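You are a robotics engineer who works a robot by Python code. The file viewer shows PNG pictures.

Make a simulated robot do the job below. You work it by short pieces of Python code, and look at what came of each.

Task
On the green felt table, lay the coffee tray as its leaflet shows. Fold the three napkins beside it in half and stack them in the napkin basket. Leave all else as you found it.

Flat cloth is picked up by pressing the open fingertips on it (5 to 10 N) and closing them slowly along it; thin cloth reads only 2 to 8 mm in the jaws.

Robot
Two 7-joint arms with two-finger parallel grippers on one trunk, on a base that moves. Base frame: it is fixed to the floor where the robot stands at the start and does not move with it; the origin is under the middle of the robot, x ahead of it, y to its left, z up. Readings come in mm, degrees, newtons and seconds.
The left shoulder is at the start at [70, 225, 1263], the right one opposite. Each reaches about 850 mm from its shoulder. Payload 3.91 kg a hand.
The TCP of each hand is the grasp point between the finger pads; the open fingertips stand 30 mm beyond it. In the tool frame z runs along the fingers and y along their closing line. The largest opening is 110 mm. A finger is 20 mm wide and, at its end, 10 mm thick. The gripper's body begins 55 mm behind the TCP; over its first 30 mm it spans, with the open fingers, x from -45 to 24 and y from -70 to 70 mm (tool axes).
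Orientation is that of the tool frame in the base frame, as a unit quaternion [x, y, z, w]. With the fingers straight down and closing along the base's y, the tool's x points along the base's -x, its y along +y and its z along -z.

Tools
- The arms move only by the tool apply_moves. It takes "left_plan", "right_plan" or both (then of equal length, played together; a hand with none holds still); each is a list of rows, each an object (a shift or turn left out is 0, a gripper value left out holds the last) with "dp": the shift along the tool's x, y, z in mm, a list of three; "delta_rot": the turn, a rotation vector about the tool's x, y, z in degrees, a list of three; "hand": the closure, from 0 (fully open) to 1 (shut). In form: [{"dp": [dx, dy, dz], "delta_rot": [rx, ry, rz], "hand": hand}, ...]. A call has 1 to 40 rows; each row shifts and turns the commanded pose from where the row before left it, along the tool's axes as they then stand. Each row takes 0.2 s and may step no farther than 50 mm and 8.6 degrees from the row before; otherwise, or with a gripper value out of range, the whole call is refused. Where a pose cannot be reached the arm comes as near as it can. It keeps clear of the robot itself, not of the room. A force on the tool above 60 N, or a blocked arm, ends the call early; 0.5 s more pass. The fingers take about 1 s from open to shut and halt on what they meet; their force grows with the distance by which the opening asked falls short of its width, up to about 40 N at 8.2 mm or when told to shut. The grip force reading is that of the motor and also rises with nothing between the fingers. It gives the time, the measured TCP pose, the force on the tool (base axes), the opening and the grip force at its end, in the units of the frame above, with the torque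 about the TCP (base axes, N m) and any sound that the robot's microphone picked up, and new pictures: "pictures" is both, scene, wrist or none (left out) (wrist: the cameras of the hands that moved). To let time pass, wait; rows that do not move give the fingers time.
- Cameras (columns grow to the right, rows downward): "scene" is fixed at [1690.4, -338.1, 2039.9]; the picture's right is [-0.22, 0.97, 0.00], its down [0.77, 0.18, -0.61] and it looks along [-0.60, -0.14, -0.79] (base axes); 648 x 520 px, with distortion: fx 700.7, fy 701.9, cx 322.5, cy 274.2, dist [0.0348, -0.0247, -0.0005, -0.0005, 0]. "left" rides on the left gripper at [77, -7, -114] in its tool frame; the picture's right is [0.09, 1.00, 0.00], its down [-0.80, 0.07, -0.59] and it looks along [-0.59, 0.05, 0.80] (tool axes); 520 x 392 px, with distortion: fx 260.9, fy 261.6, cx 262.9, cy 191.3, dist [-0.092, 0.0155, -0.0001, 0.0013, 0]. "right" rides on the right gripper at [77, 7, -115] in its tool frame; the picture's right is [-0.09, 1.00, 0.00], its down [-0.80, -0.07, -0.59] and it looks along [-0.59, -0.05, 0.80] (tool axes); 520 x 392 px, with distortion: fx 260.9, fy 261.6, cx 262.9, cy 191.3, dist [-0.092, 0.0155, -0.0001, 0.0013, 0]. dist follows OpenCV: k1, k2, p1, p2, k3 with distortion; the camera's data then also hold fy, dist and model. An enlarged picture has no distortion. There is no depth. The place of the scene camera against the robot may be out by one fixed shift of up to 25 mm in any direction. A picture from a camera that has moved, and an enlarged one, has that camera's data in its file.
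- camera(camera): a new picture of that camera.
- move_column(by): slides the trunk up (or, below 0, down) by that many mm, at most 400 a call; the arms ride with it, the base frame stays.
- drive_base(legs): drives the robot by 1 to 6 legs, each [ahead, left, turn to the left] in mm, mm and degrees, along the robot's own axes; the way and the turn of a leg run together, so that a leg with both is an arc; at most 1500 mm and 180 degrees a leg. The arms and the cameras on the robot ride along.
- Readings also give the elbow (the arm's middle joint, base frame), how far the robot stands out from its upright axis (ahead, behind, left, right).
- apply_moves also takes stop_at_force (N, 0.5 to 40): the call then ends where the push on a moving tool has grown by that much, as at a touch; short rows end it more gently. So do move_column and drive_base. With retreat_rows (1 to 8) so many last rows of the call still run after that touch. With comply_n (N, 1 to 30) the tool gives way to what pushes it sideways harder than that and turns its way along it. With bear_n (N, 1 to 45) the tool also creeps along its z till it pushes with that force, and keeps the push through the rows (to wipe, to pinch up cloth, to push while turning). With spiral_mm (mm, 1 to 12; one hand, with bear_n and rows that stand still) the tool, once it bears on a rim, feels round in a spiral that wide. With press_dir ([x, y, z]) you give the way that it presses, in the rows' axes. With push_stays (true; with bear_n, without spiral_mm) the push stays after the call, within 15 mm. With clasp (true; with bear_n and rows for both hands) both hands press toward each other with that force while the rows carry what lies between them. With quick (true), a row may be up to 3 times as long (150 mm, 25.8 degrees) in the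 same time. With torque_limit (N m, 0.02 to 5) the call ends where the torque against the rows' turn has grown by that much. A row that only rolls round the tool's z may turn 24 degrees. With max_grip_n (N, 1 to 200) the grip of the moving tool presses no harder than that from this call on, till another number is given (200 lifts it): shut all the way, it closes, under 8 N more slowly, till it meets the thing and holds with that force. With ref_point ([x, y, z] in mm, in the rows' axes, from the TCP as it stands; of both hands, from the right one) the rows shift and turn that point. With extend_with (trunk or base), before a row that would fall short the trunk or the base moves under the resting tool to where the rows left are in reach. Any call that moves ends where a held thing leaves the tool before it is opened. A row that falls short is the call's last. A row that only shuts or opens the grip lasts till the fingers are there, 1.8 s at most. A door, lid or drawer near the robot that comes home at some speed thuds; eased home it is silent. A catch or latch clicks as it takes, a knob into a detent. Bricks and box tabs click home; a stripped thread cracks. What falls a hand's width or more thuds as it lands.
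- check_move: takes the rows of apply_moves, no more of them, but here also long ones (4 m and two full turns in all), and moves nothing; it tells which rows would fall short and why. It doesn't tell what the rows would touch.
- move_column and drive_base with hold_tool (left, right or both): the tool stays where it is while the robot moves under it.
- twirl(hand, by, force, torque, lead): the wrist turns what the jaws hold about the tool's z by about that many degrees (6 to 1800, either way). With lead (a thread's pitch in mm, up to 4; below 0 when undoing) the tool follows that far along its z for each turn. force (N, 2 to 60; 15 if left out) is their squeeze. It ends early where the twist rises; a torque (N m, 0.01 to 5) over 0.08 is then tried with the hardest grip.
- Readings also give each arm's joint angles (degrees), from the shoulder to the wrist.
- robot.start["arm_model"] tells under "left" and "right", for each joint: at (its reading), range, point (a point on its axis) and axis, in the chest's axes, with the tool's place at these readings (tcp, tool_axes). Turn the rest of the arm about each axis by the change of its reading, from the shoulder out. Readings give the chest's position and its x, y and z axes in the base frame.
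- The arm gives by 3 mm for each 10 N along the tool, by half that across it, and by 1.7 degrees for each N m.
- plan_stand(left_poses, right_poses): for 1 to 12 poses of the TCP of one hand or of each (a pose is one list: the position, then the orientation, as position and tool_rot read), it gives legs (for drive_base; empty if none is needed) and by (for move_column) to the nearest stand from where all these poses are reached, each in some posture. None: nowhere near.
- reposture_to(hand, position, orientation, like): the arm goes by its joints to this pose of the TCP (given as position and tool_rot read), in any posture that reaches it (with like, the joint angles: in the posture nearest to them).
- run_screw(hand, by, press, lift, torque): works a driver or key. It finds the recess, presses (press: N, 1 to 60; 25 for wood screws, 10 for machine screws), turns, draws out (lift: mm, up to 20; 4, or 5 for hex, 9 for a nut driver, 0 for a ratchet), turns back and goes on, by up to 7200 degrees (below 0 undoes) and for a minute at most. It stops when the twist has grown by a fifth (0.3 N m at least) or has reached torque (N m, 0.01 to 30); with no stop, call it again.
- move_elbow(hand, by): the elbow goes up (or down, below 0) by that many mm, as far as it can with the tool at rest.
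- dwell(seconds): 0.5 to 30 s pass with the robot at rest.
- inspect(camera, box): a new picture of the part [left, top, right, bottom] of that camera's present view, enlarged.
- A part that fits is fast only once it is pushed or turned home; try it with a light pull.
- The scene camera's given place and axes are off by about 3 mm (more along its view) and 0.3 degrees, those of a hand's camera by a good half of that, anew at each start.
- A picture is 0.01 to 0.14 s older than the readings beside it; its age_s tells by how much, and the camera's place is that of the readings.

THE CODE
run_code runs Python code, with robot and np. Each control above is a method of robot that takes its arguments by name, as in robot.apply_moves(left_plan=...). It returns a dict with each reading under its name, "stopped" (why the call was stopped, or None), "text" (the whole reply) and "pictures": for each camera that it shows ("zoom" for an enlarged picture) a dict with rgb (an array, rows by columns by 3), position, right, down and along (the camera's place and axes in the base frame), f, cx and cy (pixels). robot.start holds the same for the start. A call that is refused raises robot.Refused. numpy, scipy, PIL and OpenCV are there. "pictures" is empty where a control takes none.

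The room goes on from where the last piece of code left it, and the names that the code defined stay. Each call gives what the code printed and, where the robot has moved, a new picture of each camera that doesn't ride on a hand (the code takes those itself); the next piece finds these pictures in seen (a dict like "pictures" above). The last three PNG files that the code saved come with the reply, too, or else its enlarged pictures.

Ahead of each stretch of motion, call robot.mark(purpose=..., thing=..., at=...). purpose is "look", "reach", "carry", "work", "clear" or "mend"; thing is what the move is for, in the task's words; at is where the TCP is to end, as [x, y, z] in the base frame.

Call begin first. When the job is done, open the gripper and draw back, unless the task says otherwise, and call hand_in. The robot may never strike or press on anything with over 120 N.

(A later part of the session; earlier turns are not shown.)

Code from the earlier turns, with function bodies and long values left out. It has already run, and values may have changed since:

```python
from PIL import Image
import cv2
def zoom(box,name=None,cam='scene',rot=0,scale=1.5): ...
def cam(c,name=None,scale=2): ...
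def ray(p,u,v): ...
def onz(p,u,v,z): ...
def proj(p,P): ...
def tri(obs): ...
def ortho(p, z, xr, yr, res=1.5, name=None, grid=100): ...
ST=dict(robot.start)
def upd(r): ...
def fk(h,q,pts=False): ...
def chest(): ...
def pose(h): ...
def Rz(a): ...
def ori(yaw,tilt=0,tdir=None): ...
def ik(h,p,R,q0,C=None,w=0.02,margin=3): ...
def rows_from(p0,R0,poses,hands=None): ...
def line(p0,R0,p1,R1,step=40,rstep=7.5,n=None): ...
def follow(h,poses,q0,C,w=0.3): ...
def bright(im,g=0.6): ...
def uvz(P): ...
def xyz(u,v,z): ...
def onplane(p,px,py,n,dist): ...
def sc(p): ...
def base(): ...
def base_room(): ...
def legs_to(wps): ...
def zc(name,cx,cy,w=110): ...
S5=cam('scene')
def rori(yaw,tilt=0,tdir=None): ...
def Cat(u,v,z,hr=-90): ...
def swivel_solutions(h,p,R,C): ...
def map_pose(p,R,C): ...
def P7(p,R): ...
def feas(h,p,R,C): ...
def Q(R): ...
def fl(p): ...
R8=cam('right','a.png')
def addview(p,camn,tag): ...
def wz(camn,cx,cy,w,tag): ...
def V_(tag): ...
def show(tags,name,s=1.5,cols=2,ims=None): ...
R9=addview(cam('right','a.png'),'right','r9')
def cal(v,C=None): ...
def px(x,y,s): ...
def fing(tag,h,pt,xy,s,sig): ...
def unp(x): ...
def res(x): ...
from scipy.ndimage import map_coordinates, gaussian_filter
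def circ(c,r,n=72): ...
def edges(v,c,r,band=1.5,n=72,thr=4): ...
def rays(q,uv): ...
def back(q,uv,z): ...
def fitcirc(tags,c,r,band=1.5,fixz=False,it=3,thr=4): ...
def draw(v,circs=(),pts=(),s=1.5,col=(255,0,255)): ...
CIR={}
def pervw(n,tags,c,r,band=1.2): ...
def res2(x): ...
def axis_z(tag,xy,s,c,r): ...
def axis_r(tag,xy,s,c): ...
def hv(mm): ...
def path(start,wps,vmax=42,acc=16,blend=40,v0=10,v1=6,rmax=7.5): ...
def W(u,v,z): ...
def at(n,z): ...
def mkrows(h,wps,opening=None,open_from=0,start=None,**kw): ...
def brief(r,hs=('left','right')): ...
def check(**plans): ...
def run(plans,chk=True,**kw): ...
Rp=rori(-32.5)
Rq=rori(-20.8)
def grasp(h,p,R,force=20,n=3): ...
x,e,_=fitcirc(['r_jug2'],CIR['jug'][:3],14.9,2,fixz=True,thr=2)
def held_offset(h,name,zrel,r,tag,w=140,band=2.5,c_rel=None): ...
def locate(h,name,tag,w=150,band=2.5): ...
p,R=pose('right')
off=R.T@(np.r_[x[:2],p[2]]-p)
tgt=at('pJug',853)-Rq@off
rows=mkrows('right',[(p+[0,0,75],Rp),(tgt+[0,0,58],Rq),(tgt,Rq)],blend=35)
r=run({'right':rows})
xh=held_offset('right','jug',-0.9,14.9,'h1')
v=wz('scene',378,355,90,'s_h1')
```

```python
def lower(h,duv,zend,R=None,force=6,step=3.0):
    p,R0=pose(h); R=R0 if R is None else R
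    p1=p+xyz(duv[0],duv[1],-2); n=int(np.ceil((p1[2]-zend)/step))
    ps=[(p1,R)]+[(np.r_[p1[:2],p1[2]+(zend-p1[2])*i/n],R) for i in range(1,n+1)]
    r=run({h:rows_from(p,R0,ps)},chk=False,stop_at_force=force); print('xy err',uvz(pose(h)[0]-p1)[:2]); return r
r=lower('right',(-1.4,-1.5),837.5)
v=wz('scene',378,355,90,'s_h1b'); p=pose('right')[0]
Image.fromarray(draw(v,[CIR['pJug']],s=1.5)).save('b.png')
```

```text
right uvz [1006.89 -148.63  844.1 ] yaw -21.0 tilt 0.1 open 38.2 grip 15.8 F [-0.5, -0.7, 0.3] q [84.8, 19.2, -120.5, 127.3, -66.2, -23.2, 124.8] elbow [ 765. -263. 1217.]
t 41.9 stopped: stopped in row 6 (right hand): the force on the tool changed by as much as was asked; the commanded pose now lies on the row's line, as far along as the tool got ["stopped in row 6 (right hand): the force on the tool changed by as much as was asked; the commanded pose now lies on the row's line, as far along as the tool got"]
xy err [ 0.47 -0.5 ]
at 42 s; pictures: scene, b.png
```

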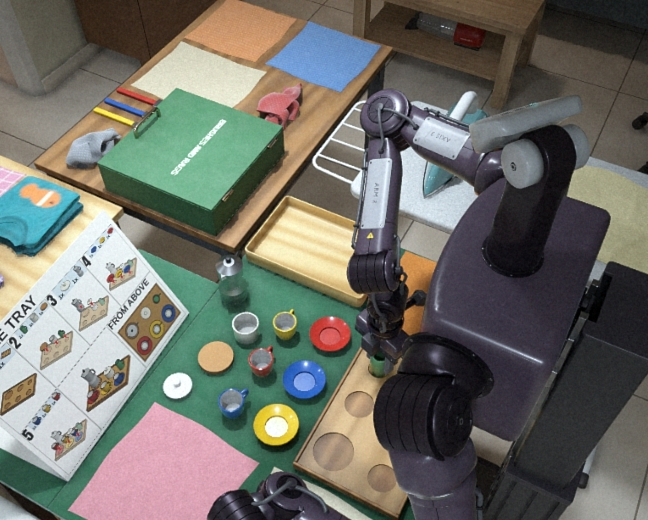

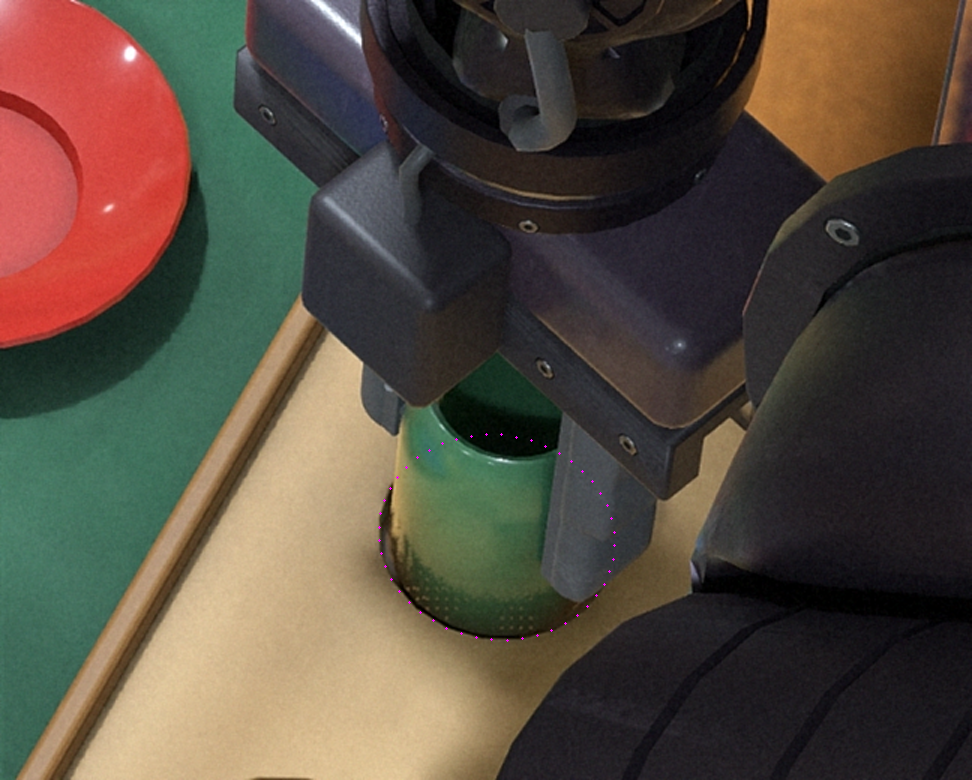

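```python
for tag,n in (('r9C','pSugar'),('r9C','pJug'),('s_trayC','pCoaster')):
    v=V_(tag); q=cal(v); c=CIR[n]; d=c[:2]-q['position'][:2]; a0=np.arctan2(d[1],d[0]); zs_=np.arange(792,779,-0.5); prof=0
    for a in a0+np.linspace(-.4,.4,21):
        uv=proj(q,np.c_[np.tile(c[:2]+c[3]*np.array([np.cos(a),np.sin(a)]),(len(zs_),1)),zs_])
        prof=prof+map_coordinates(v['rgb'].astype(float).mean(2),[uv[:,1],uv[:,0]],order=1)/21
    print(n,[(float(z),int(p_)) for z,p_ in zip(zs_,prof)])
xh=held_offset('right','jug',-0.9,14.9,'h1c')
```

```text
pSugar [(792.0, 162), (791.5, 162), (791.0, 161), (790.5, 165), (790.0, 158), (789.5, 99), (789.0, 68), (788.5, 68), (788.0, 67), (787.5, 65), (787.0, 63), (786.5, 62), (786.0, 61), (785.5, 58), (785.0, 64), (784.5, 77), (784.0, 79), (783.5, 84), (783.0, 92), (782.5, 99), (782.0, 104), (781.5, 107), (781.0, 110), (780.5, 113), (780.0, 115), (779.5, 116)]
pJug [(792.0, 147), (791.5, 148), (791.0, 147), (790.5, 151), (790.0, 147), (789.5, 91), (789.0, 65), (788.5, 66), (788.0, 63), (787.5, 61), (787.0, 59), (786.5, 57), (786.0, 55), (785.5, 54), (785.0, 71), (784.5, 83), (784.0, 86), (783.5, 93), (783.0, 99), (782.5, 105), (782.0, 110), (781.5, 114), (781.0, 118), (780.5, 121), (780.0, 123), (779.5, 126)]
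pCoaster [(792.0, 192), (791.5, 192), (791.0, 189), (790.5, 179), (790.0, 156), (789.5, 125), (789.0, 94), (788.5, 80), (788.0, 77), (787.5, 79), (787.0, 79), (786.5, 79), (786.0, 78), (785.5, 76), (785.0, 73), (784.5, 70), (784.0, 69), (783.5, 71), (783.0, 75), (782.5, 79), (782.0, 84), (781.5, 94), (781.0, 106), (780.5, 118), (780.0, 127), (779.5, 134)]
jug held at [1008.1  -149.44  843.2 ] r 15.07 e 0.01 n 70 tool frame [-1.42 -0.32  0.9 ]
at 42 s; pictures: 209_zoom.png
```

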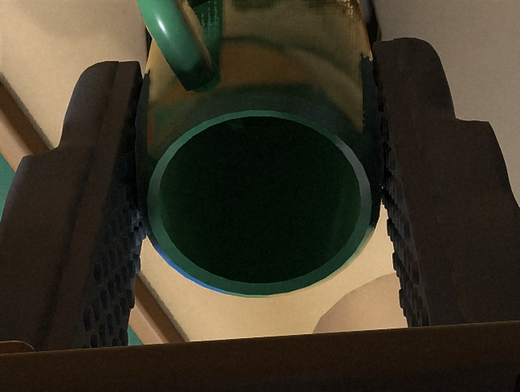

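```python
FLOOR=785.0
def release_rows(h,dz,opening,wps,opening2=None,open_from=1.0,**kw):
    p,R=pose(h); p1=p+[0,0,dz]
    rows=(rows_from(p,R,[(p1,R)]) if abs(dz)>0.3 else [])+[{'hand':hv(opening)}]
    return rows+mkrows(h,wps,opening=opening2,open_from=open_from,start=(p1,R),**kw)
p,R=pose('right')
robot.mark(purpose='clear',thing='green jug',at=fl(p+[0,0,40]))
rows=rows_from(p,R,[(p+[0,0,-2.3],R)])+[{'hand':hv(60)}]
r=run({'right':rows},chk=False)
p,R=pose('right'); Rs=rori(-20.8)
robot.mark(purpose='reach',thing='sugar bowl',at=fl(at('sugar',827)))
rows=mkrows('right',[(np.r_[p[:2],895],R),(at('sugar',890),Rs),(at('sugar',827),Rs)],opening=76,open_from=1.0,blend=22)
r=run({'right':rows}); print(len(rows),'err',uvz(pose('right')[0]-at('sugar',827)))
v=addview(cam('right'),'right','r_sug'); Image.fromarray(draw(v,list(CIR.values()),s=2)).save('a.png')
v=wz('scene',378,355,90,'s_j'); Image.fromarray(draw(v,[CIR['pJug'],np.r_[CIR['pJug'][:2],840.5,14.9]],s=1.5)).save('b.png')
```

```text
right uvz [1006.78 -147.83  841.5 ] yaw -21.0 tilt 0.0 open 60.1 grip 0.1 F [-1.2, -0.4, 0.0] q [84.4, 19.1, -120.8, 127.0, -66.0, -23.5, 124.6] elbow [ 766. -263. 1215.]
t 42.7 stopped: None []
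right uvz [1053.1  -440.35  826.3 ] yaw -21.0 tilt 0.1 open 76.0 grip 0.1 F [-1.1, -0.6, 1.1] q [86.0, 2.5, -119.2, 62.9, -61.6, 9.2, 84.0] elbow [ 852. -275. 1222.]
t 45.5 stopped: None []
12 err [-0.   -1.05 -0.7 ]
at 46 s; pictures: scene, a.png, b.png
```

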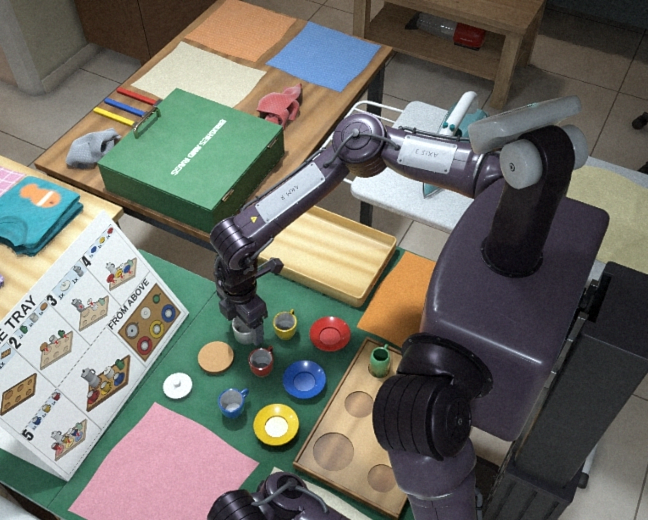

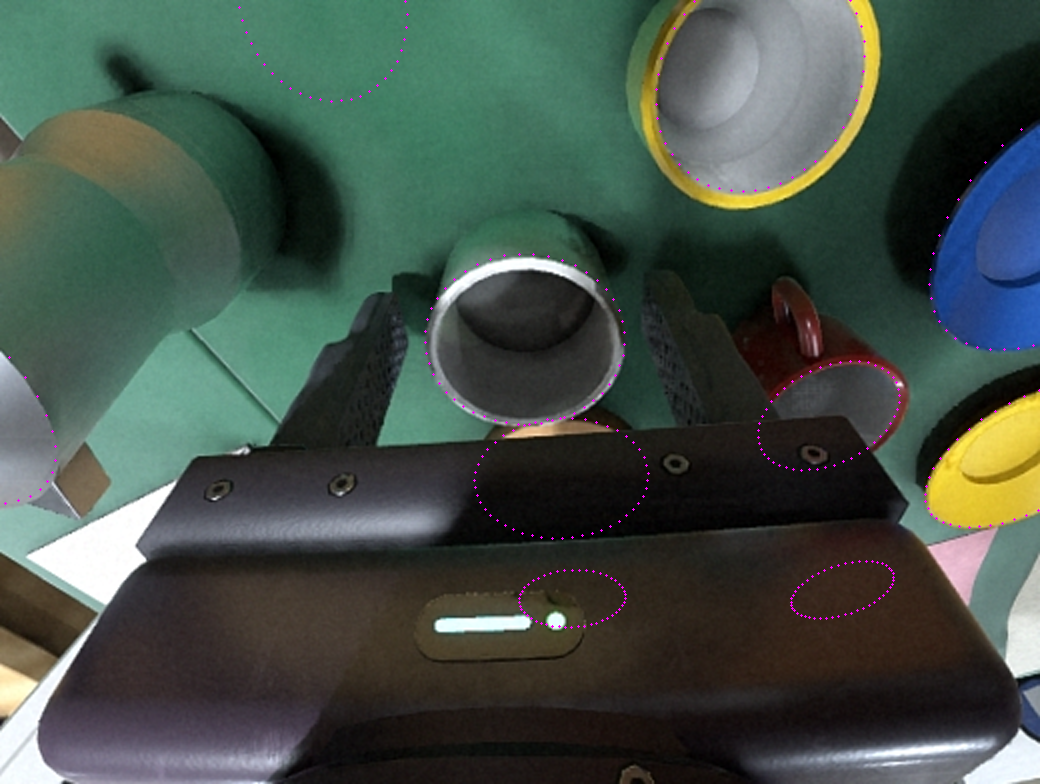

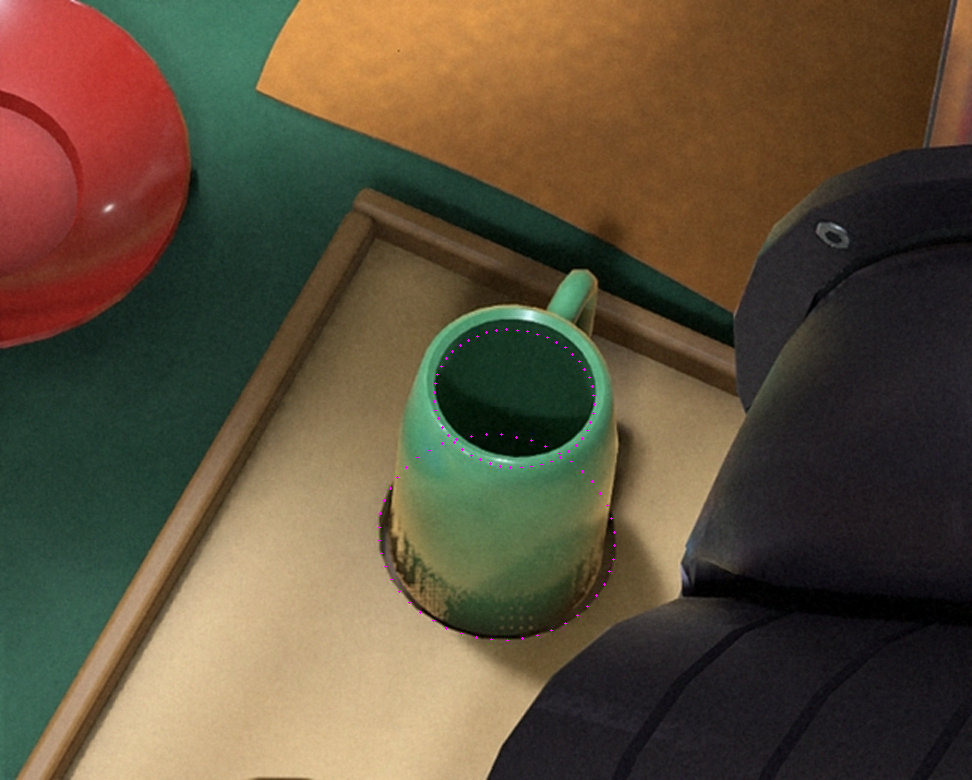

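```python
v=wz('scene',380,362,45,'s_j2')
for z in (840.5,843,845):
    x,e,_=fitcirc(['s_j2'],np.r_[CIR['pJug'][:2],z],14.9,3,fixz=True,thr=1,it=4); print(z,uvz(x[:3]-np.r_[CIR['pJug'][:2],0]),x[3],e)
x,e,_=fitcirc(['s_j2'],CIR['pJug'][:3],22.5,1,fixz=True,thr=1,it=4); print('pocket',uvz(x[:3]-CIR['pJug'][:3]),x[3],e)
im=draw(v,[CIR['pJug'],np.r_[CIR['pJug'][:3],20.6]],s=2); Image.fromarray(bright(im,0.8)).save('a.png')
```

```text
840.5 [ -2.26  -0.72 840.5 ] 14.975124410381186 0.028555123742261657
843 [ -0.8   -0.25 843.  ] 14.946558302259936 0.024281543408649853
845 [  0.36   0.14 845.  ] 14.919920606000513 0.02428368916514856
pocket [-0.5   0.08  0.  ] 22.771193563938446 0.1176377290637145
at 46 s; pictures: a.png
```

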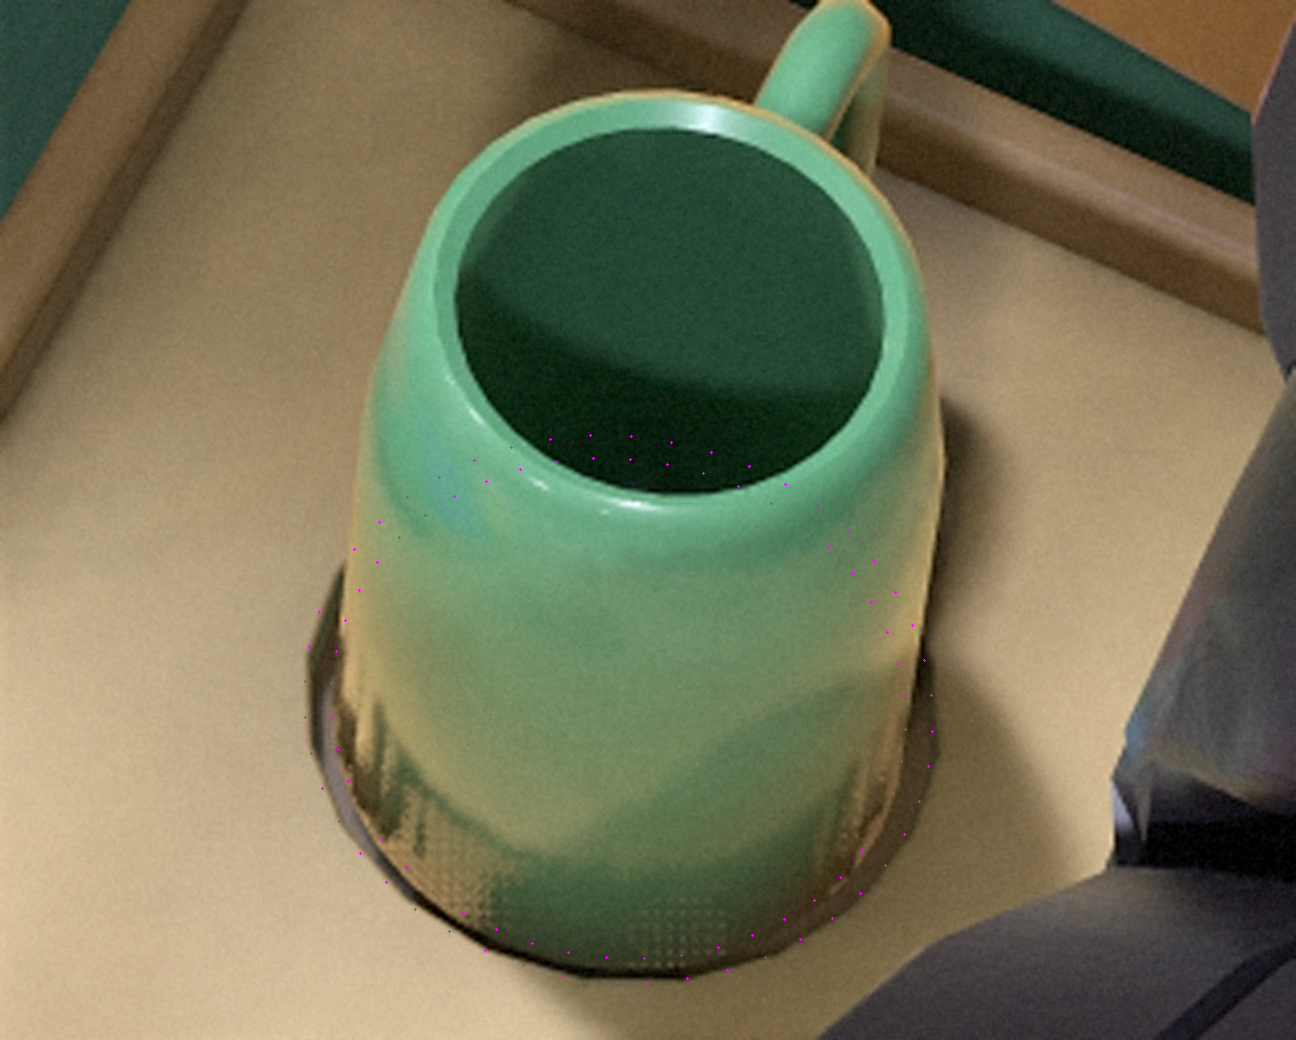

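```python
v=wz('right',265,150,150,'r_sug2')
cs=[np.r_[CIR['sugar'][:2],z,28] for z in (780,777)]
im1=draw(v,cs[:1],s=1.5); 
im2=draw(V_('s_sugar'),cs[:1]+[np.r_[CIR['coaster'][:2],780,36.8]],s=1.2)
for tag,n,r_ in (('r_sug2','sugar',28),('s_sugar','sugar',28),('r9A','sugar',28),('s_coaster','coaster',36.8),('r8C','coaster',36.8)):
    v=V_(tag); q=cal(v); c=CIR[n]; d=q['position'][:2]-c[:2]; a0=np.arctan2(d[1],d[0]); zs_=np.arange(784,773,-0.5); prof=0
    for a in a0+np.linspace(-.5,.5,21):
        uv=proj(q,np.c_[np.tile(c[:2]+r_*np.array([np.cos(a),np.sin(a)]),(len(zs_),1)),zs_])
        prof=prof+map_coordinates(v['rgb'][...,0].astype(float),[uv[:,1],uv[:,0]],order=1)/21
    print(tag,n,[(float(z),int(p_)) for z,p_ in zip(zs_,prof)])
show(None,'a.png',s=1,ims=[im1,im2])
va=dict(R8,cam='right',tool=V_('r8A')['tool'])
print(uvz(tri([(cal(va),*px(711,68,2)),(cal(R9),*px(808,100,2)),(cal(V_('s_j')),*px(258,91,1.5))])[0]))
```

```text
r_sug2 sugar [(784.0, 18), (783.5, 23), (783.0, 34), (782.5, 44), (782.0, 47), (781.5, 49), (781.0, 51), (780.5, 54), (780.0, 55), (779.5, 55), (779.0, 56), (778.5, 57), (778.0, 57), (777.5, 57), (777.0, 58), (776.5, 58), (776.0, 58), (775.5, 58), (775.0, 58), (774.5, 59), (774.0, 58), (773.5, 58)]
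s_sugar sugar [(784.0, 63), (783.5, 62), (783.0, 61), (782.5, 60), (782.0, 59), (781.5, 59), (781.0, 58), (780.5, 48), (780.0, 32), (779.5, 23), (779.0, 24), (778.5, 26), (778.0, 25), (777.5, 26), (777.0, 26), (776.5, 27), (776.0, 28), (775.5, 29), (775.0, 28), (774.5, 28), (774.0, 29), (773.5, 30)]
r9A sugar [(784.0, 46), (783.5, 46), (783.0, 46), (782.5, 46), (782.0, 46), (781.5, 49), (781.0, 51), (780.5, 44), (780.0, 22), (779.5, 14), (779.0, 22), (778.5, 40), (778.0, 51), (777.5, 54), (777.0, 54), (776.5, 55), (776.0, 55), (775.5, 56), (775.0, 56), (774.5, 56), (774.0, 56), (773.5, 56)]
s_coaster coaster [(784.0, 65), (783.5, 63), (783.0, 61), (782.5, 59), (782.0, 57), (781.5, 55), (781.0, 53), (780.5, 52), (780.0, 49), (779.5, 43), (779.0, 34), (778.5, 25), (778.0, 22), (777.5, 22), (777.0, 22), (776.5, 23), (776.0, 24), (775.5, 25), (775.0, 26), (774.5, 27), (774.0, 27), (773.5, 27)]
r8C coaster [(784.0, 37), (783.5, 34), (783.0, 32), (782.5, 31), (782.0, 31), (781.5, 29), (781.0, 28), (780.5, 26), (780.0, 26), (779.5, 27), (779.0, 32), (778.5, 36), (778.0, 39), (777.5, 40), (777.0, 43), (776.5, 47), (776.0, 62), (775.5, 81), (775.0, 91), (774.5, 98), (774.0, 109), (773.5, 118)]
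[ 928.51 -235.79  776.56]
at 46 s; pictures: a.png
```

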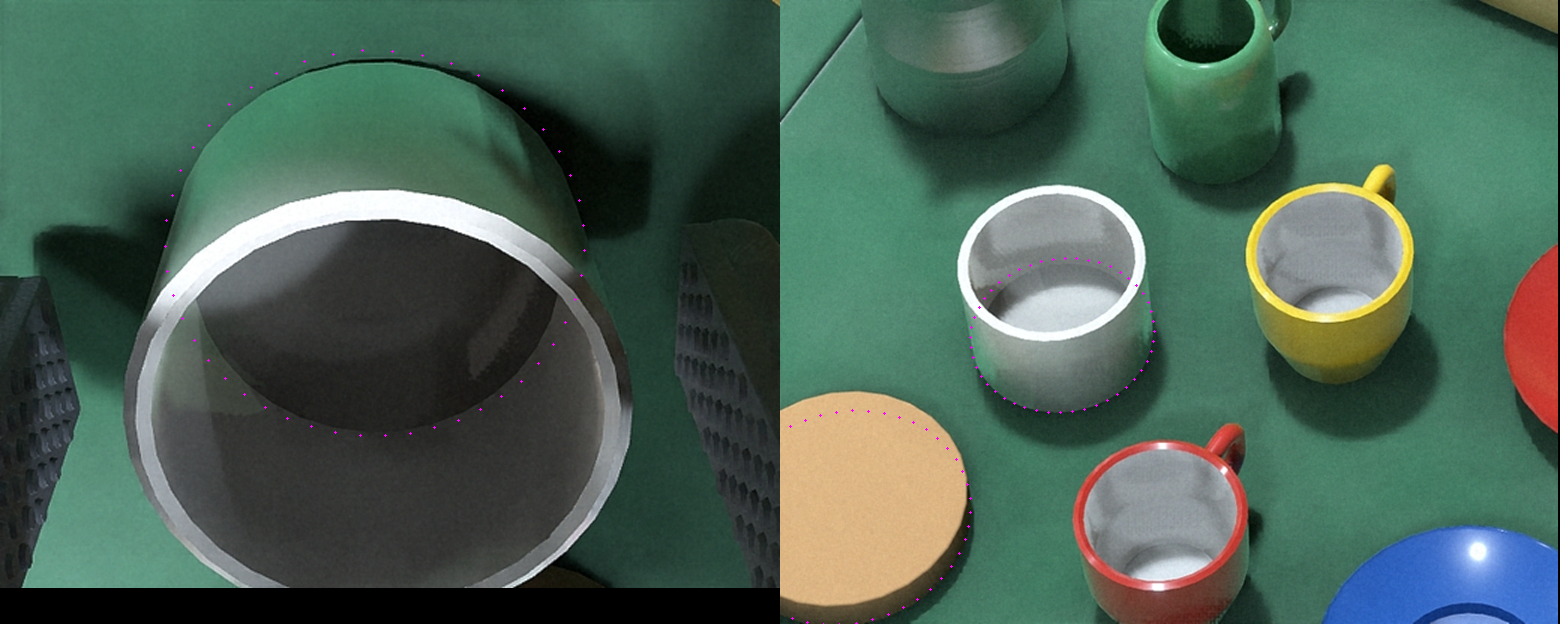

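```python
ZT=777.5; SEAT=7.5
def grasp(h,p,R,force=18,shut=1.0):
    rows=rows_from(*pose(h),[(p,R)],[shut])+[{'hand':shut},{'dp':[0,0,0]},{'dp':[0,0,0]}]
    r=run({h:rows},chk=False,max_grip_n=force); print('err',uvz(pose(h)[0]-p)); return r
r=grasp('right',at('sugar',826.5),Rs)
assert ST['right_grip_force']>8 and 48<ST['right_opening']<58
zg=pose('right')[0][2]
xh=held_offset('right','sugar',819.5-zg,28,'h2a',w=170)
p,R=pose('right'); off=R.T@(np.r_[xh[:2],p[2]]-p)
Rq=rori(-20.8); tgt=at('pSugar',zg+SEAT+11)-Rq@off
robot.mark(purpose='carry',thing='sugar bowl',at=fl(at('pSugar',zg+SEAT)))
rows=mkrows('right',[(p+[0,0,72],R),(tgt+[0,0,52],Rq),(tgt,Rq)],blend=25)
r=run({'right':rows}); print(len(rows),'err',uvz(pose('right')[0]-tgt))
xh=held_offset('right','sugar',819.5-zg,28,'h2',w=170)
xs=[locate('right',n,'h2') for n in('pYellow','bs')]
print('held - pocket',uvz(xh[:3]-CIR['pSugar'][:3]))
Image.fromarray(draw(V_('h2_full'),list(CIR.values())+[xh],s=2)).save('a.png')
v=wz('scene',360,395,90,'s_h2'); Image.fromarray(draw(v,[CIR['pSugar'],np.r_[xh[:2],xh[2]-39.3,28]],s=1.5)).save('b.png')
```

```text
right uvz [1052.87 -439.07  827.3 ] yaw -20.5 tilt 0.0 open 56.5 grip 0.1 F [-0.5, -1.4, 0.8] q [86.2, 2.7, -119.2, 63.7, -61.6, 8.9, 83.9] elbow [ 850. -276. 1223.]
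t 46.8 stopped: None []
err [-0.23  0.23  0.8 ]
Traceback (most recent call last):
  File "code46", line 6, in <module>
    assert ST['right_grip_force']>8 and 48<ST['right_opening']<58
           ^^^^^^^^^^^^^^^^^^^^^^^^^^^^^^^^^^^^^^^^^^^^^^^^^^^^^^
AssertionError
at 47 s; pictures: scene
```

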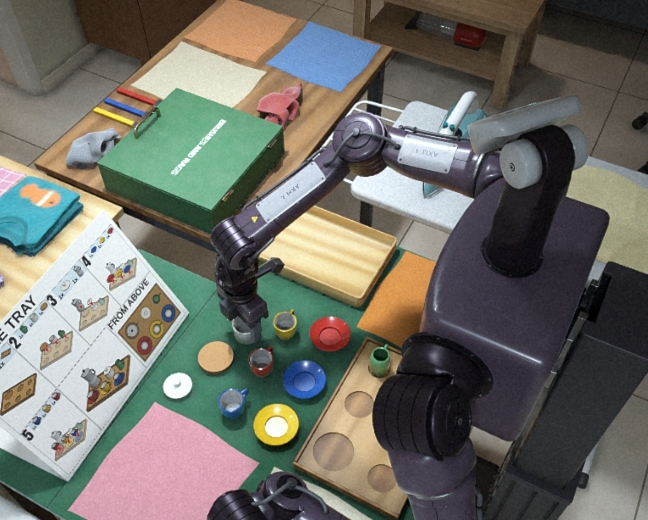

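```python
def waitgrip(h,force):
    for k in range(4):
        if ST[h+'_grip_force']>0.7*force: break
        r=upd(robot.dwell(seconds=0.5))
    print('grip',ST[h+'_grip_force'],'open',ST[h+'_opening'])
def grasp(h,p,R,force=18,shut=1.0):
    rows=rows_from(*pose(h),[(p,R)],[shut])+[{'dp':[0,0,0]}]*3
    r=run({h:rows},chk=False,max_grip_n=force); waitgrip(h,force); print('err',uvz(pose(h)[0]-p)); return r
waitgrip('right',18)
assert ST['right_grip_force']>8 and 48<ST['right_opening']<58
zg=pose('right')[0][2]
xh=held_offset('right','sugar',819.5-zg,28,'h2a',w=170)
p,R=pose('right'); off=R.T@(np.r_[xh[:2],p[2]]-p)
Rq=rori(-20.8); tgt=at('pSugar',zg+SEAT+11)-Rq@off
robot.mark(purpose='carry',thing='sugar bowl',at=fl(at('pSugar',zg+SEAT)))
rows=mkrows('right',[(p+[0,0,74],R),(tgt+[0,0,52],Rq),(tgt,Rq)],blend=22)
r=run({'right':rows}); print(len(rows),'err',uvz(pose('right')[0]-tgt))
xh=held_offset('right','sugar',819.5-zg,28,'h2',w=170)
xs=[locate('right',n,'h2') for n in('pYellow','bs')]
print('held - pocket',uvz(xh[:3]-CIR['pSugar'][:3]))
Image.fromarray(draw(V_('h2_full'),list(CIR.values())+[xh],s=2)).save('a.png')
v=wz('scene',360,395,90,'s_h2'); Image.fromarray(draw(v,[CIR['pSugar'],np.r_[xh[:2],xh[2]-39.3,28]],s=1.5)).save('b.png')
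```

```text
grip 14.5 open 55.1
sugar held at [1055.3 -439.8  819.5] r 28.16 e 0.04 n 61 tool frame [-1.89 -0.29  7.9 ]
right uvz [1097.93 -148.01  845.4 ] yaw -20.9 tilt 0.1 open 54.7 grip 15.1 F [-1.9, -0.6, 0.8] q [85.5, -0.2, -117.2, 115.5, -66.8, -15.8, 133.7] elbow [ 865. -275. 1221.]
t 50.2 stopped: None []
12 err [-0.19  0.66 -0.5 ]
sugar held at [1099.12 -149.32  837.5 ] r 27.82 e 0.18 n 66 tool frame [-1.57 -0.8   7.9 ]
pYellow seen off by [0.35 0.51] r 27.26 e 0.09 n 72
bs seen off by [ 0.57 -1.02] r 44.54 e 0.09 n 42
held - pocket [-0.65  0.29 47.74]
at 50 s; pictures: scene, a.png, b.png
```

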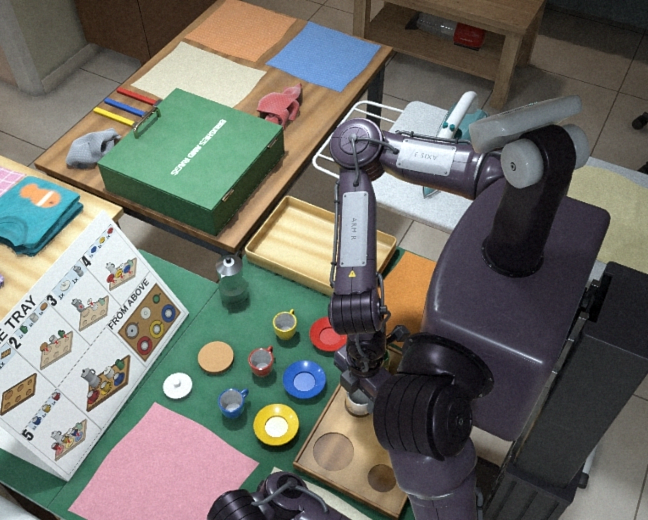

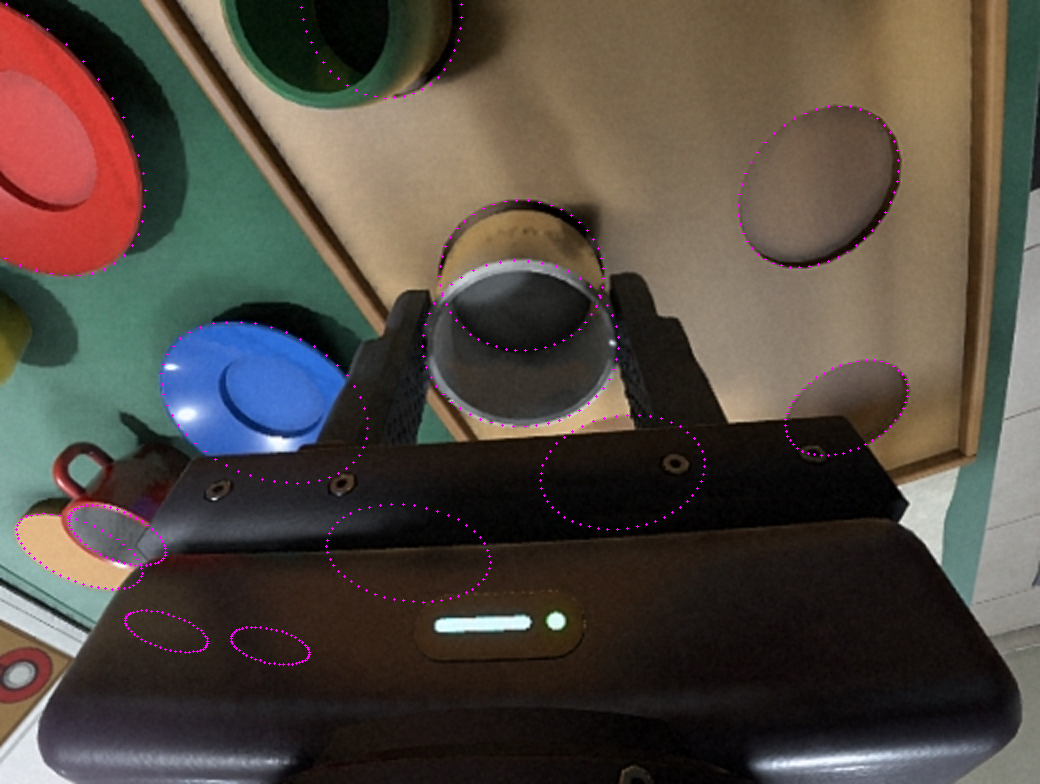

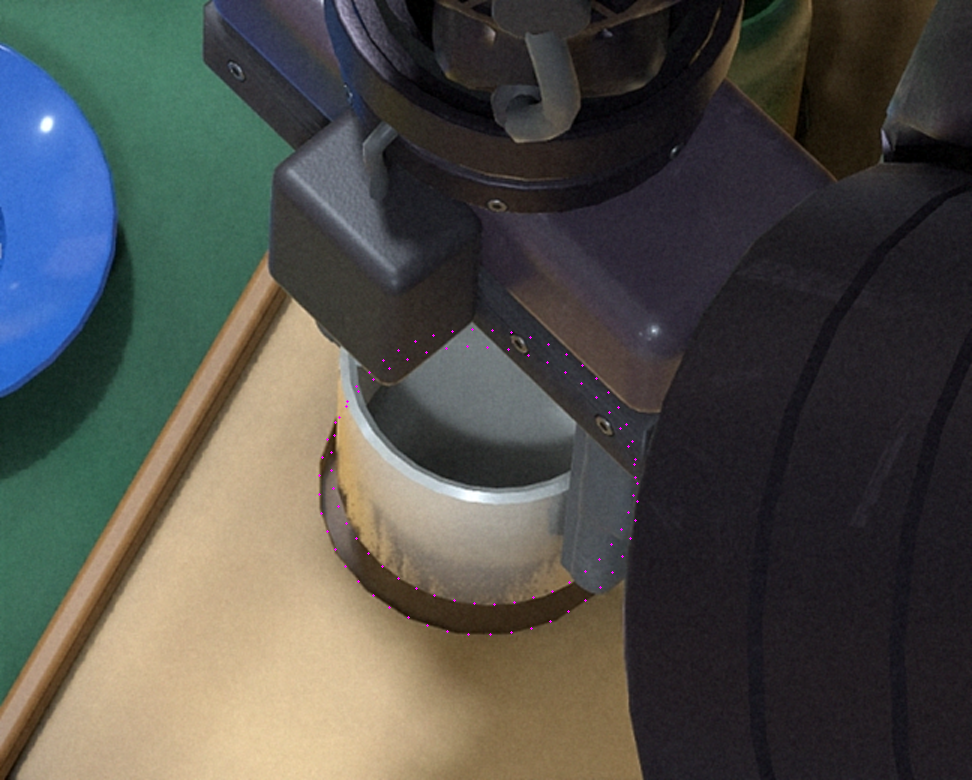

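```python
r=lower('right',(0.8,-0.4),zg+SEAT-3); print('seat',pose('right')[0][2]-zg)
v=wz('scene',360,398,60,'s_h2b'); Image.fromarray(draw(v,[CIR['pSugar']],s=1.5)).save('b.png')
```

```text
right uvz [1099.34 -148.68  835.2 ] yaw -20.9 tilt 0.1 open 54.7 grip 15.0 F [-1.4, -0.3, 0.8] q [84.2, -0.6, -118.3, 114.0, -65.9, -16.6, 132.5] elbow [ 868. -274. 1215.]
t 51.8 stopped: stopped in row 5 (right hand): the force on the tool changed by as much as was asked; the commanded pose now lies on the row's line, as far along as the tool got ["stopped in row 5 (right hand): the force on the tool changed by as much as was asked; the commanded pose now lies on the row's line, as far along as the tool got"]
xy err [ 0.61 -0.27]
seat 7.800000000000068
at 52 s; pictures: scene, b.png
```

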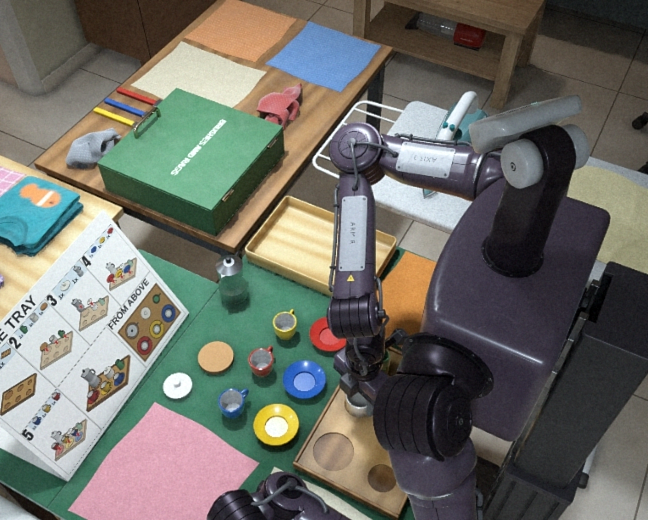

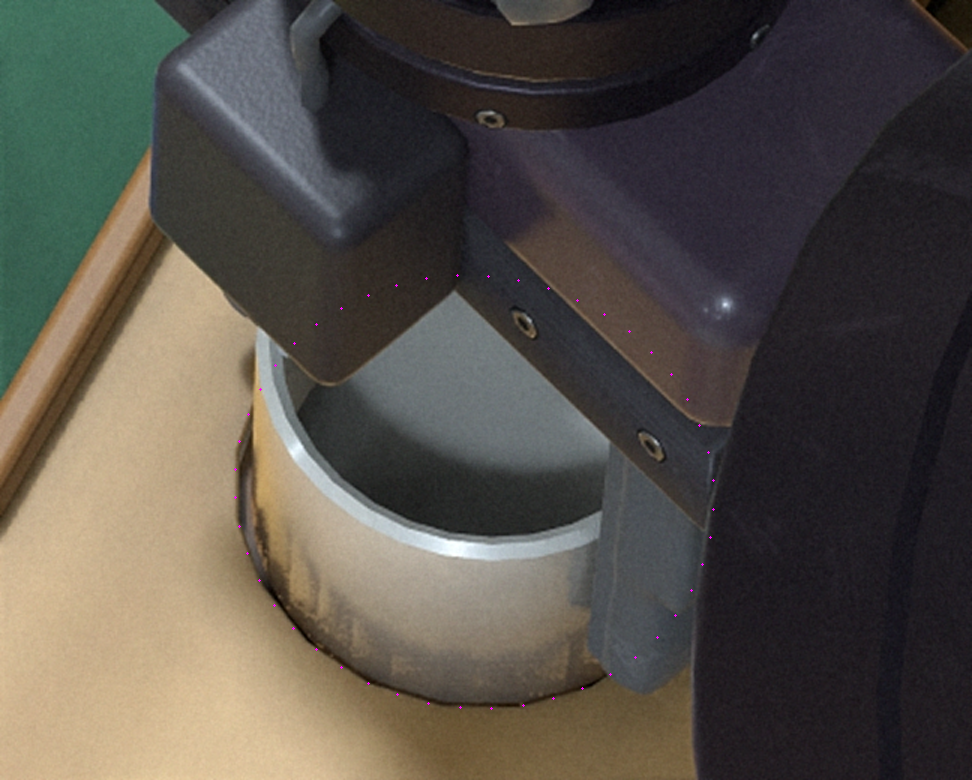

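```python
def fingerpts(c,R,opening,z):
    return [np.r_[(np.r_[c[:2],0]+R@np.array([a,sg*(opening/2+b_),0]))[:2],z] for sg in(-1,1) for a in(-10,10) for b_ in(0,10)]
v=V_('s_trayC')
Image.fromarray(draw(v,[CIR['pCoaster']],fingerpts(CIR['pCoaster'],rori(-45),84,790),s=2)).save('a.png')
q=cal(V_('s_j')); q2=cal(V_('r8D'))
print('tray corner top',uvz(tri([(q,*px(365,197,1.5)),(q2,*px(741-676,690-510,1.3))])[0]))
Rc=rori(-45); w=[(pose('right')[0]+[0,0,60],Rq),(at('coaster',890),Rc),(at('coaster',814.5),Rc),(at('coaster',890),Rc),(at('pCoaster',890),Rc),(at('pCoaster',822),Rc)]
print(check(right=rows_from(*pose('right'),w)))
```

```text
tray corner top [ 951.89 -202.87  792.56]
right hand would fall short: row 3 (row 3: the arm would meet the robot's body; short by 5.0 mm and 0.0 degrees; another posture of the arm reaches the last pose; with extend_with the robot looks for a place from which the rows are in reach)
at 52 s; pictures: scene, a.png
```

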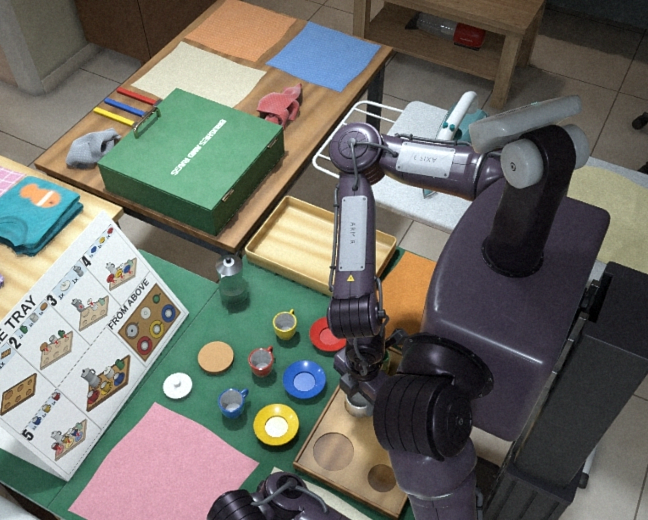

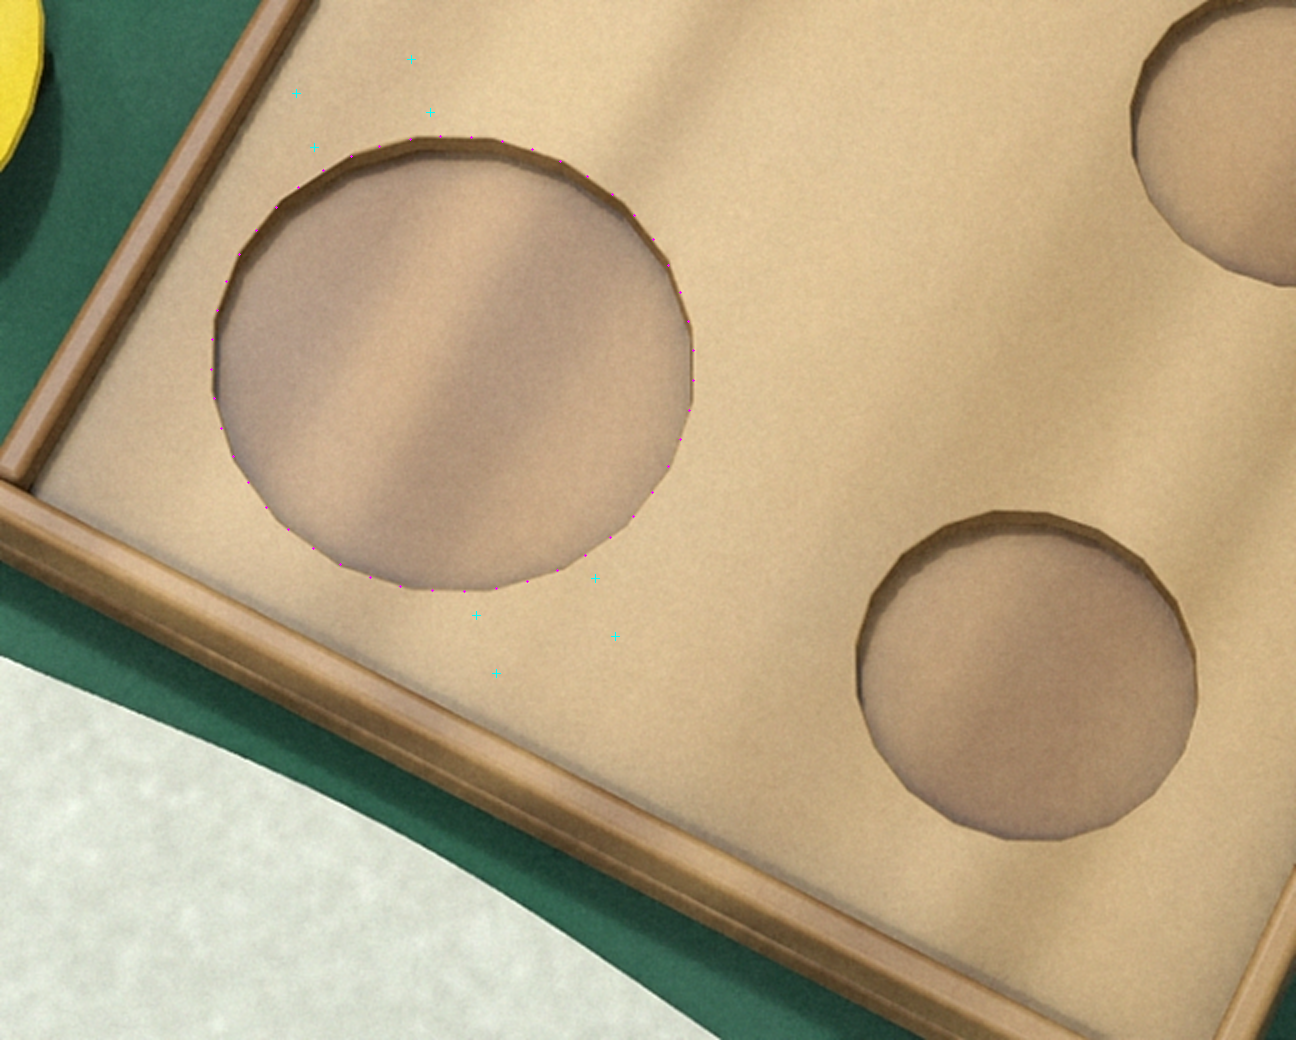

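```python
for yw in (-45,-135):
    Rc=rori(yw); w=[(at('coaster',900),Rc),(at('coaster',814.5),Rc),(at('coaster',890),Rc),(at('pCoaster',890),Rc),(at('pCoaster',822),Rc),(at('pCoaster',890),Rc),(at('lid',890),rori(-100)),(at('lid',822),rori(-100)),(at('lid',900),rori(-100)),(at('pSugar',900),rori(-135)),(at('pSugar',865),rori(-135))]
    pr,Rr=pose('right'); wr=[(W(930,-470,975),rori(6))]*len(w)
    print(yw,check(left=rows_from(*pose('left'),w),right=rows_from(pr,Rr,wr)))
    q,e,o=follow('left',path(pose('left'),w[:2])[0],ST['left_joint angles'],chest()); print(q,e)
```

```text
-45 left hand would fall short: row 7, 8, 9, 10, 11 (row 7: the arm would meet the robot's body; short by 145.0 mm and 23.0 degrees; the last pose is in reach with the trunk moved by -300.0 mm; with extend_with the robot looks for a place from which the rows are in reach)
[ 24.79  -7.83 -18.29  69.06   6.91 -95.13  58.79] 4.163353038720482
-135 left hand would fall short: row 1, 2, 3, 4, 5, 6, 7, 8, 9, 10, 11 (row 1: the arm would meet the robot's body; short by 246.0 mm and 70.0 degrees; the last pose is in reach with the trunk moved by -300.0 mm; with extend_with the robot looks for a place from which the rows are in reach)
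[ 24.73  -7.8  -17.68  69.15   3.97 -95.13 -28.84] 0.9137063618622074
at 52 s; pictures: scene
```

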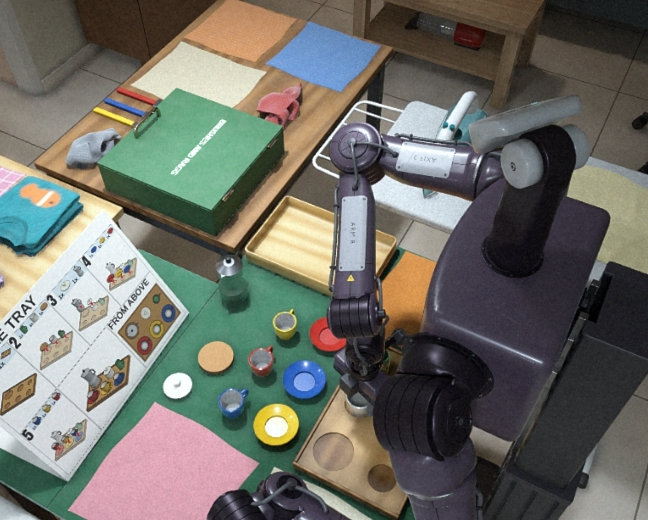

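```python
Rc=rori(-45)
for yl,ys_ in ((-45,-45),(-40,-60),(-30,-30)):
    w=[(at('coaster',900),Rc),(at('coaster',814.5),Rc),(at('coaster',880),Rc),(at('pCoaster',880),Rc),(at('pCoaster',822),Rc),(at('pCoaster',880),Rc),(at('lid',880),rori(yl)),(at('lid',822),rori(yl)),(at('lid',890),rori(yl)),(at('pSugar',890),rori(ys_)),(at('pSugar',865),rori(ys_)),(at('pSugar',900),rori(ys_))]
    wr=[(W(930,-470,975),rori(6))]*len(w)
    print(yl,check(left=rows_from(*pose('left'),w),right=rows_from(pr,Rr,wr)))
```

```text
-45 left hand would fall short: row 12 (row 12: the arm would meet the robot's body; short by 7.0 mm and 0.0 degrees; the last pose is in reach with the trunk moved by -300.0 mm; with extend_with the robot looks for a place from which the rows are in reach)
-40 left hand would fall short: row 12 (row 12: the arm would meet the robot's body; short by 9.0 mm and 0.0 degrees; the last pose is in reach with the trunk moved by -300.0 mm; with extend_with the robot looks for a place from which the rows are in reach)
-30 left hand would fall short: row 12 (row 12: the arm would meet the robot's body; short by 7.0 mm and 0.0 degrees; the last pose is in reach with the trunk moved by -300.0 mm; with extend_with the robot looks for a place from which the rows are in reach)
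at 52 s; pictures: scene
```

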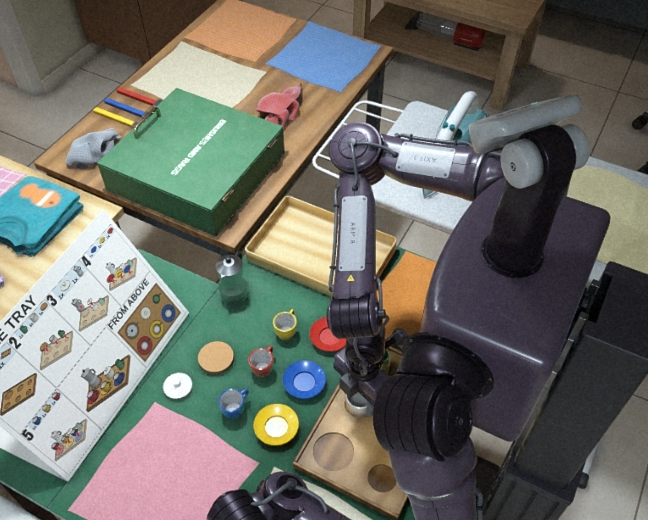

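```python
robot.mark(purpose='clear',thing='sugar bowl',at=fl(pose('right')[0]+[0,0,45]))
r=run({'right':[{'hand':hv(74)}]},chk=False)
pr,Rr=pose('right')
rr=mkrows('right',[(np.r_[pr[:2],900],Rr),(W(930,-470,975),rori(6))],opening=80,open_from=1.0,blend=25)
rl=mkrows('left',[(at('coaster',885),Rc),(at('coaster',850),Rc)],opening=92,blend=20)
print(len(rr),len(rl))
robot.mark(purpose='reach',thing='coaster',at=fl(at('coaster',814.5)))
r=run({'right':rr,'left':[{}]*3+rl})
v=addview(cam('left'),'left','l1_full'); Image.fromarray(draw(v,list(CIR.values()),s=2)).save('a.png')
```

```text
right uvz [1098.67 -149.27  834.7 ] yaw -20.9 tilt 0.0 open 73.8 grip 0.1 F [-1.2, 0.1, 1.7] q [84.2, -0.5, -118.4, 113.9, -65.9, -16.6, 132.3] elbow [ 867. -275. 1215.]
t 52.7 stopped: None []
12 14
right uvz [ 929.56 -469.1   975.4 ] yaw 5.7 tilt 0.2 open 79.9 grip 0.0 F [-1.8, -1.6, 0.5] q [107.3, 21.9, -120.8, 80.0, -68.5, 19.5, 50.9] elbow [ 752. -251. 1329.]
left uvz [1135.78 -463.69  851.2 ] yaw -45.2 tilt 0.3 open 92.2 grip 0.1 F [-2.2, 0.4, 1.0] q [25.7, -6.4, -22.8, 74.8, 22.0, -101.6, 47.4] elbow [1258. -128.  994.]
t 57.1 stopped: None []
Traceback (most recent call last):
  File "code52", line 9, in <module>
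    v=addview(cam('left'),'left','l1_full'); Image.fromarray(draw(v,list(CIR.values()),s=2)).save('a.png')
                                                             ~~~~^^^^^^^^^^^^^^^^^^^^^^^^^^
  File "code33", line 39, in draw
    cv2.circle(im,(int(round((p[0]+.5)*s-.5)),int(round((p[1]+.5)*s-.5))),1,col,-1)
    ~~~~~~~~~~^^^^^^^^^^^^^^^^^^^^^^^^^^^^^^^^^^^^^^^^^^^^^^^^^^^^^^^^^^^^^^^^^^^^^
cv2.error: OpenCV(4.12.0) :-1: error: (-5:Bad argument) in function 'circle'
> Overload resolution failed:
>  - Can't parse 'center'. Sequence item with index 1 has a wrong type
>  - Can't parse 'center'. Sequence item with index 1 has a wrong type
at 57 s; pictures: scene
```

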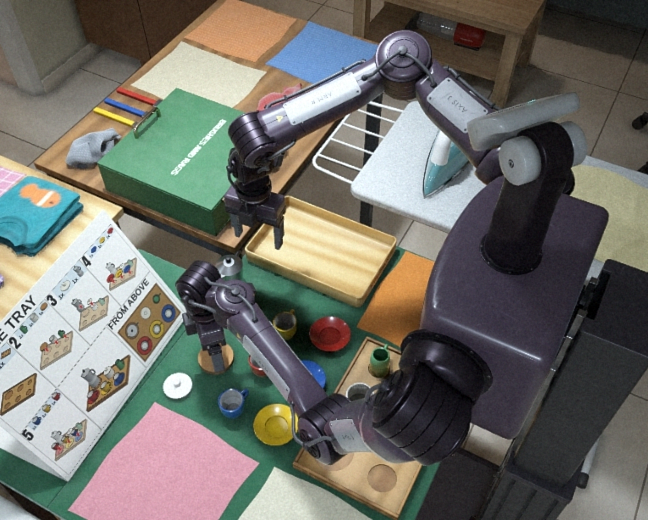

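```python
def draw(v,circs=(),pts=(),s=1.5,col=(255,0,255)):
    im=cv2.resize(v['rgb'],None,fx=s,fy=s,interpolation=cv2.INTER_CUBIC); q=cal(v)
    ok=lambda p: np.all(np.abs(p)<3000)
    for x in circs:
        for p in proj(q,circ(x[:3],x[3],48)):
            if ok(p): cv2.circle(im,(int(round((p[0]+.5)*s-.5)),int(round((p[1]+.5)*s-.5))),1,col,-1)
    for P in pts:
        p=proj(q,P)[0]
        if ok(p): cv2.drawMarker(im,(int(round((p[0]+.5)*s-.5)),int(round((p[1]+.5)*s-.5))),(0,255,255),0,9,1)
    return im
Image.fromarray(draw(V_('l1_full'),list(CIR.values()),s=2)).save('a.png')
xs=[locate('left',n,'l1',band=3) for n in('coaster','rcup','bcup','lid')]
v=wz('scene',215,345,90,'s_l1'); p,R=pose('left'); o=ST['left_opening']/2
Image.fromarray(draw(v,[CIR['coaster']],[p+R@[a,b_,30] for a in(-10,10) for b_ in(-o,o)],s=1.5)).save('b.png')
```

```text
coaster seen off by [0.5  0.04] r 37.05 e 0.06 n 72
rcup seen off by [0.59 0.67] r 22.19 e 0.03 n 39
bcup seen off by [1.03 0.68] r 22.35 e 0.10 n 72
lid seen off by [1.15 0.04] r 29.18 e 0.08 n 44
at 57 s; pictures: a.png, b.png
```

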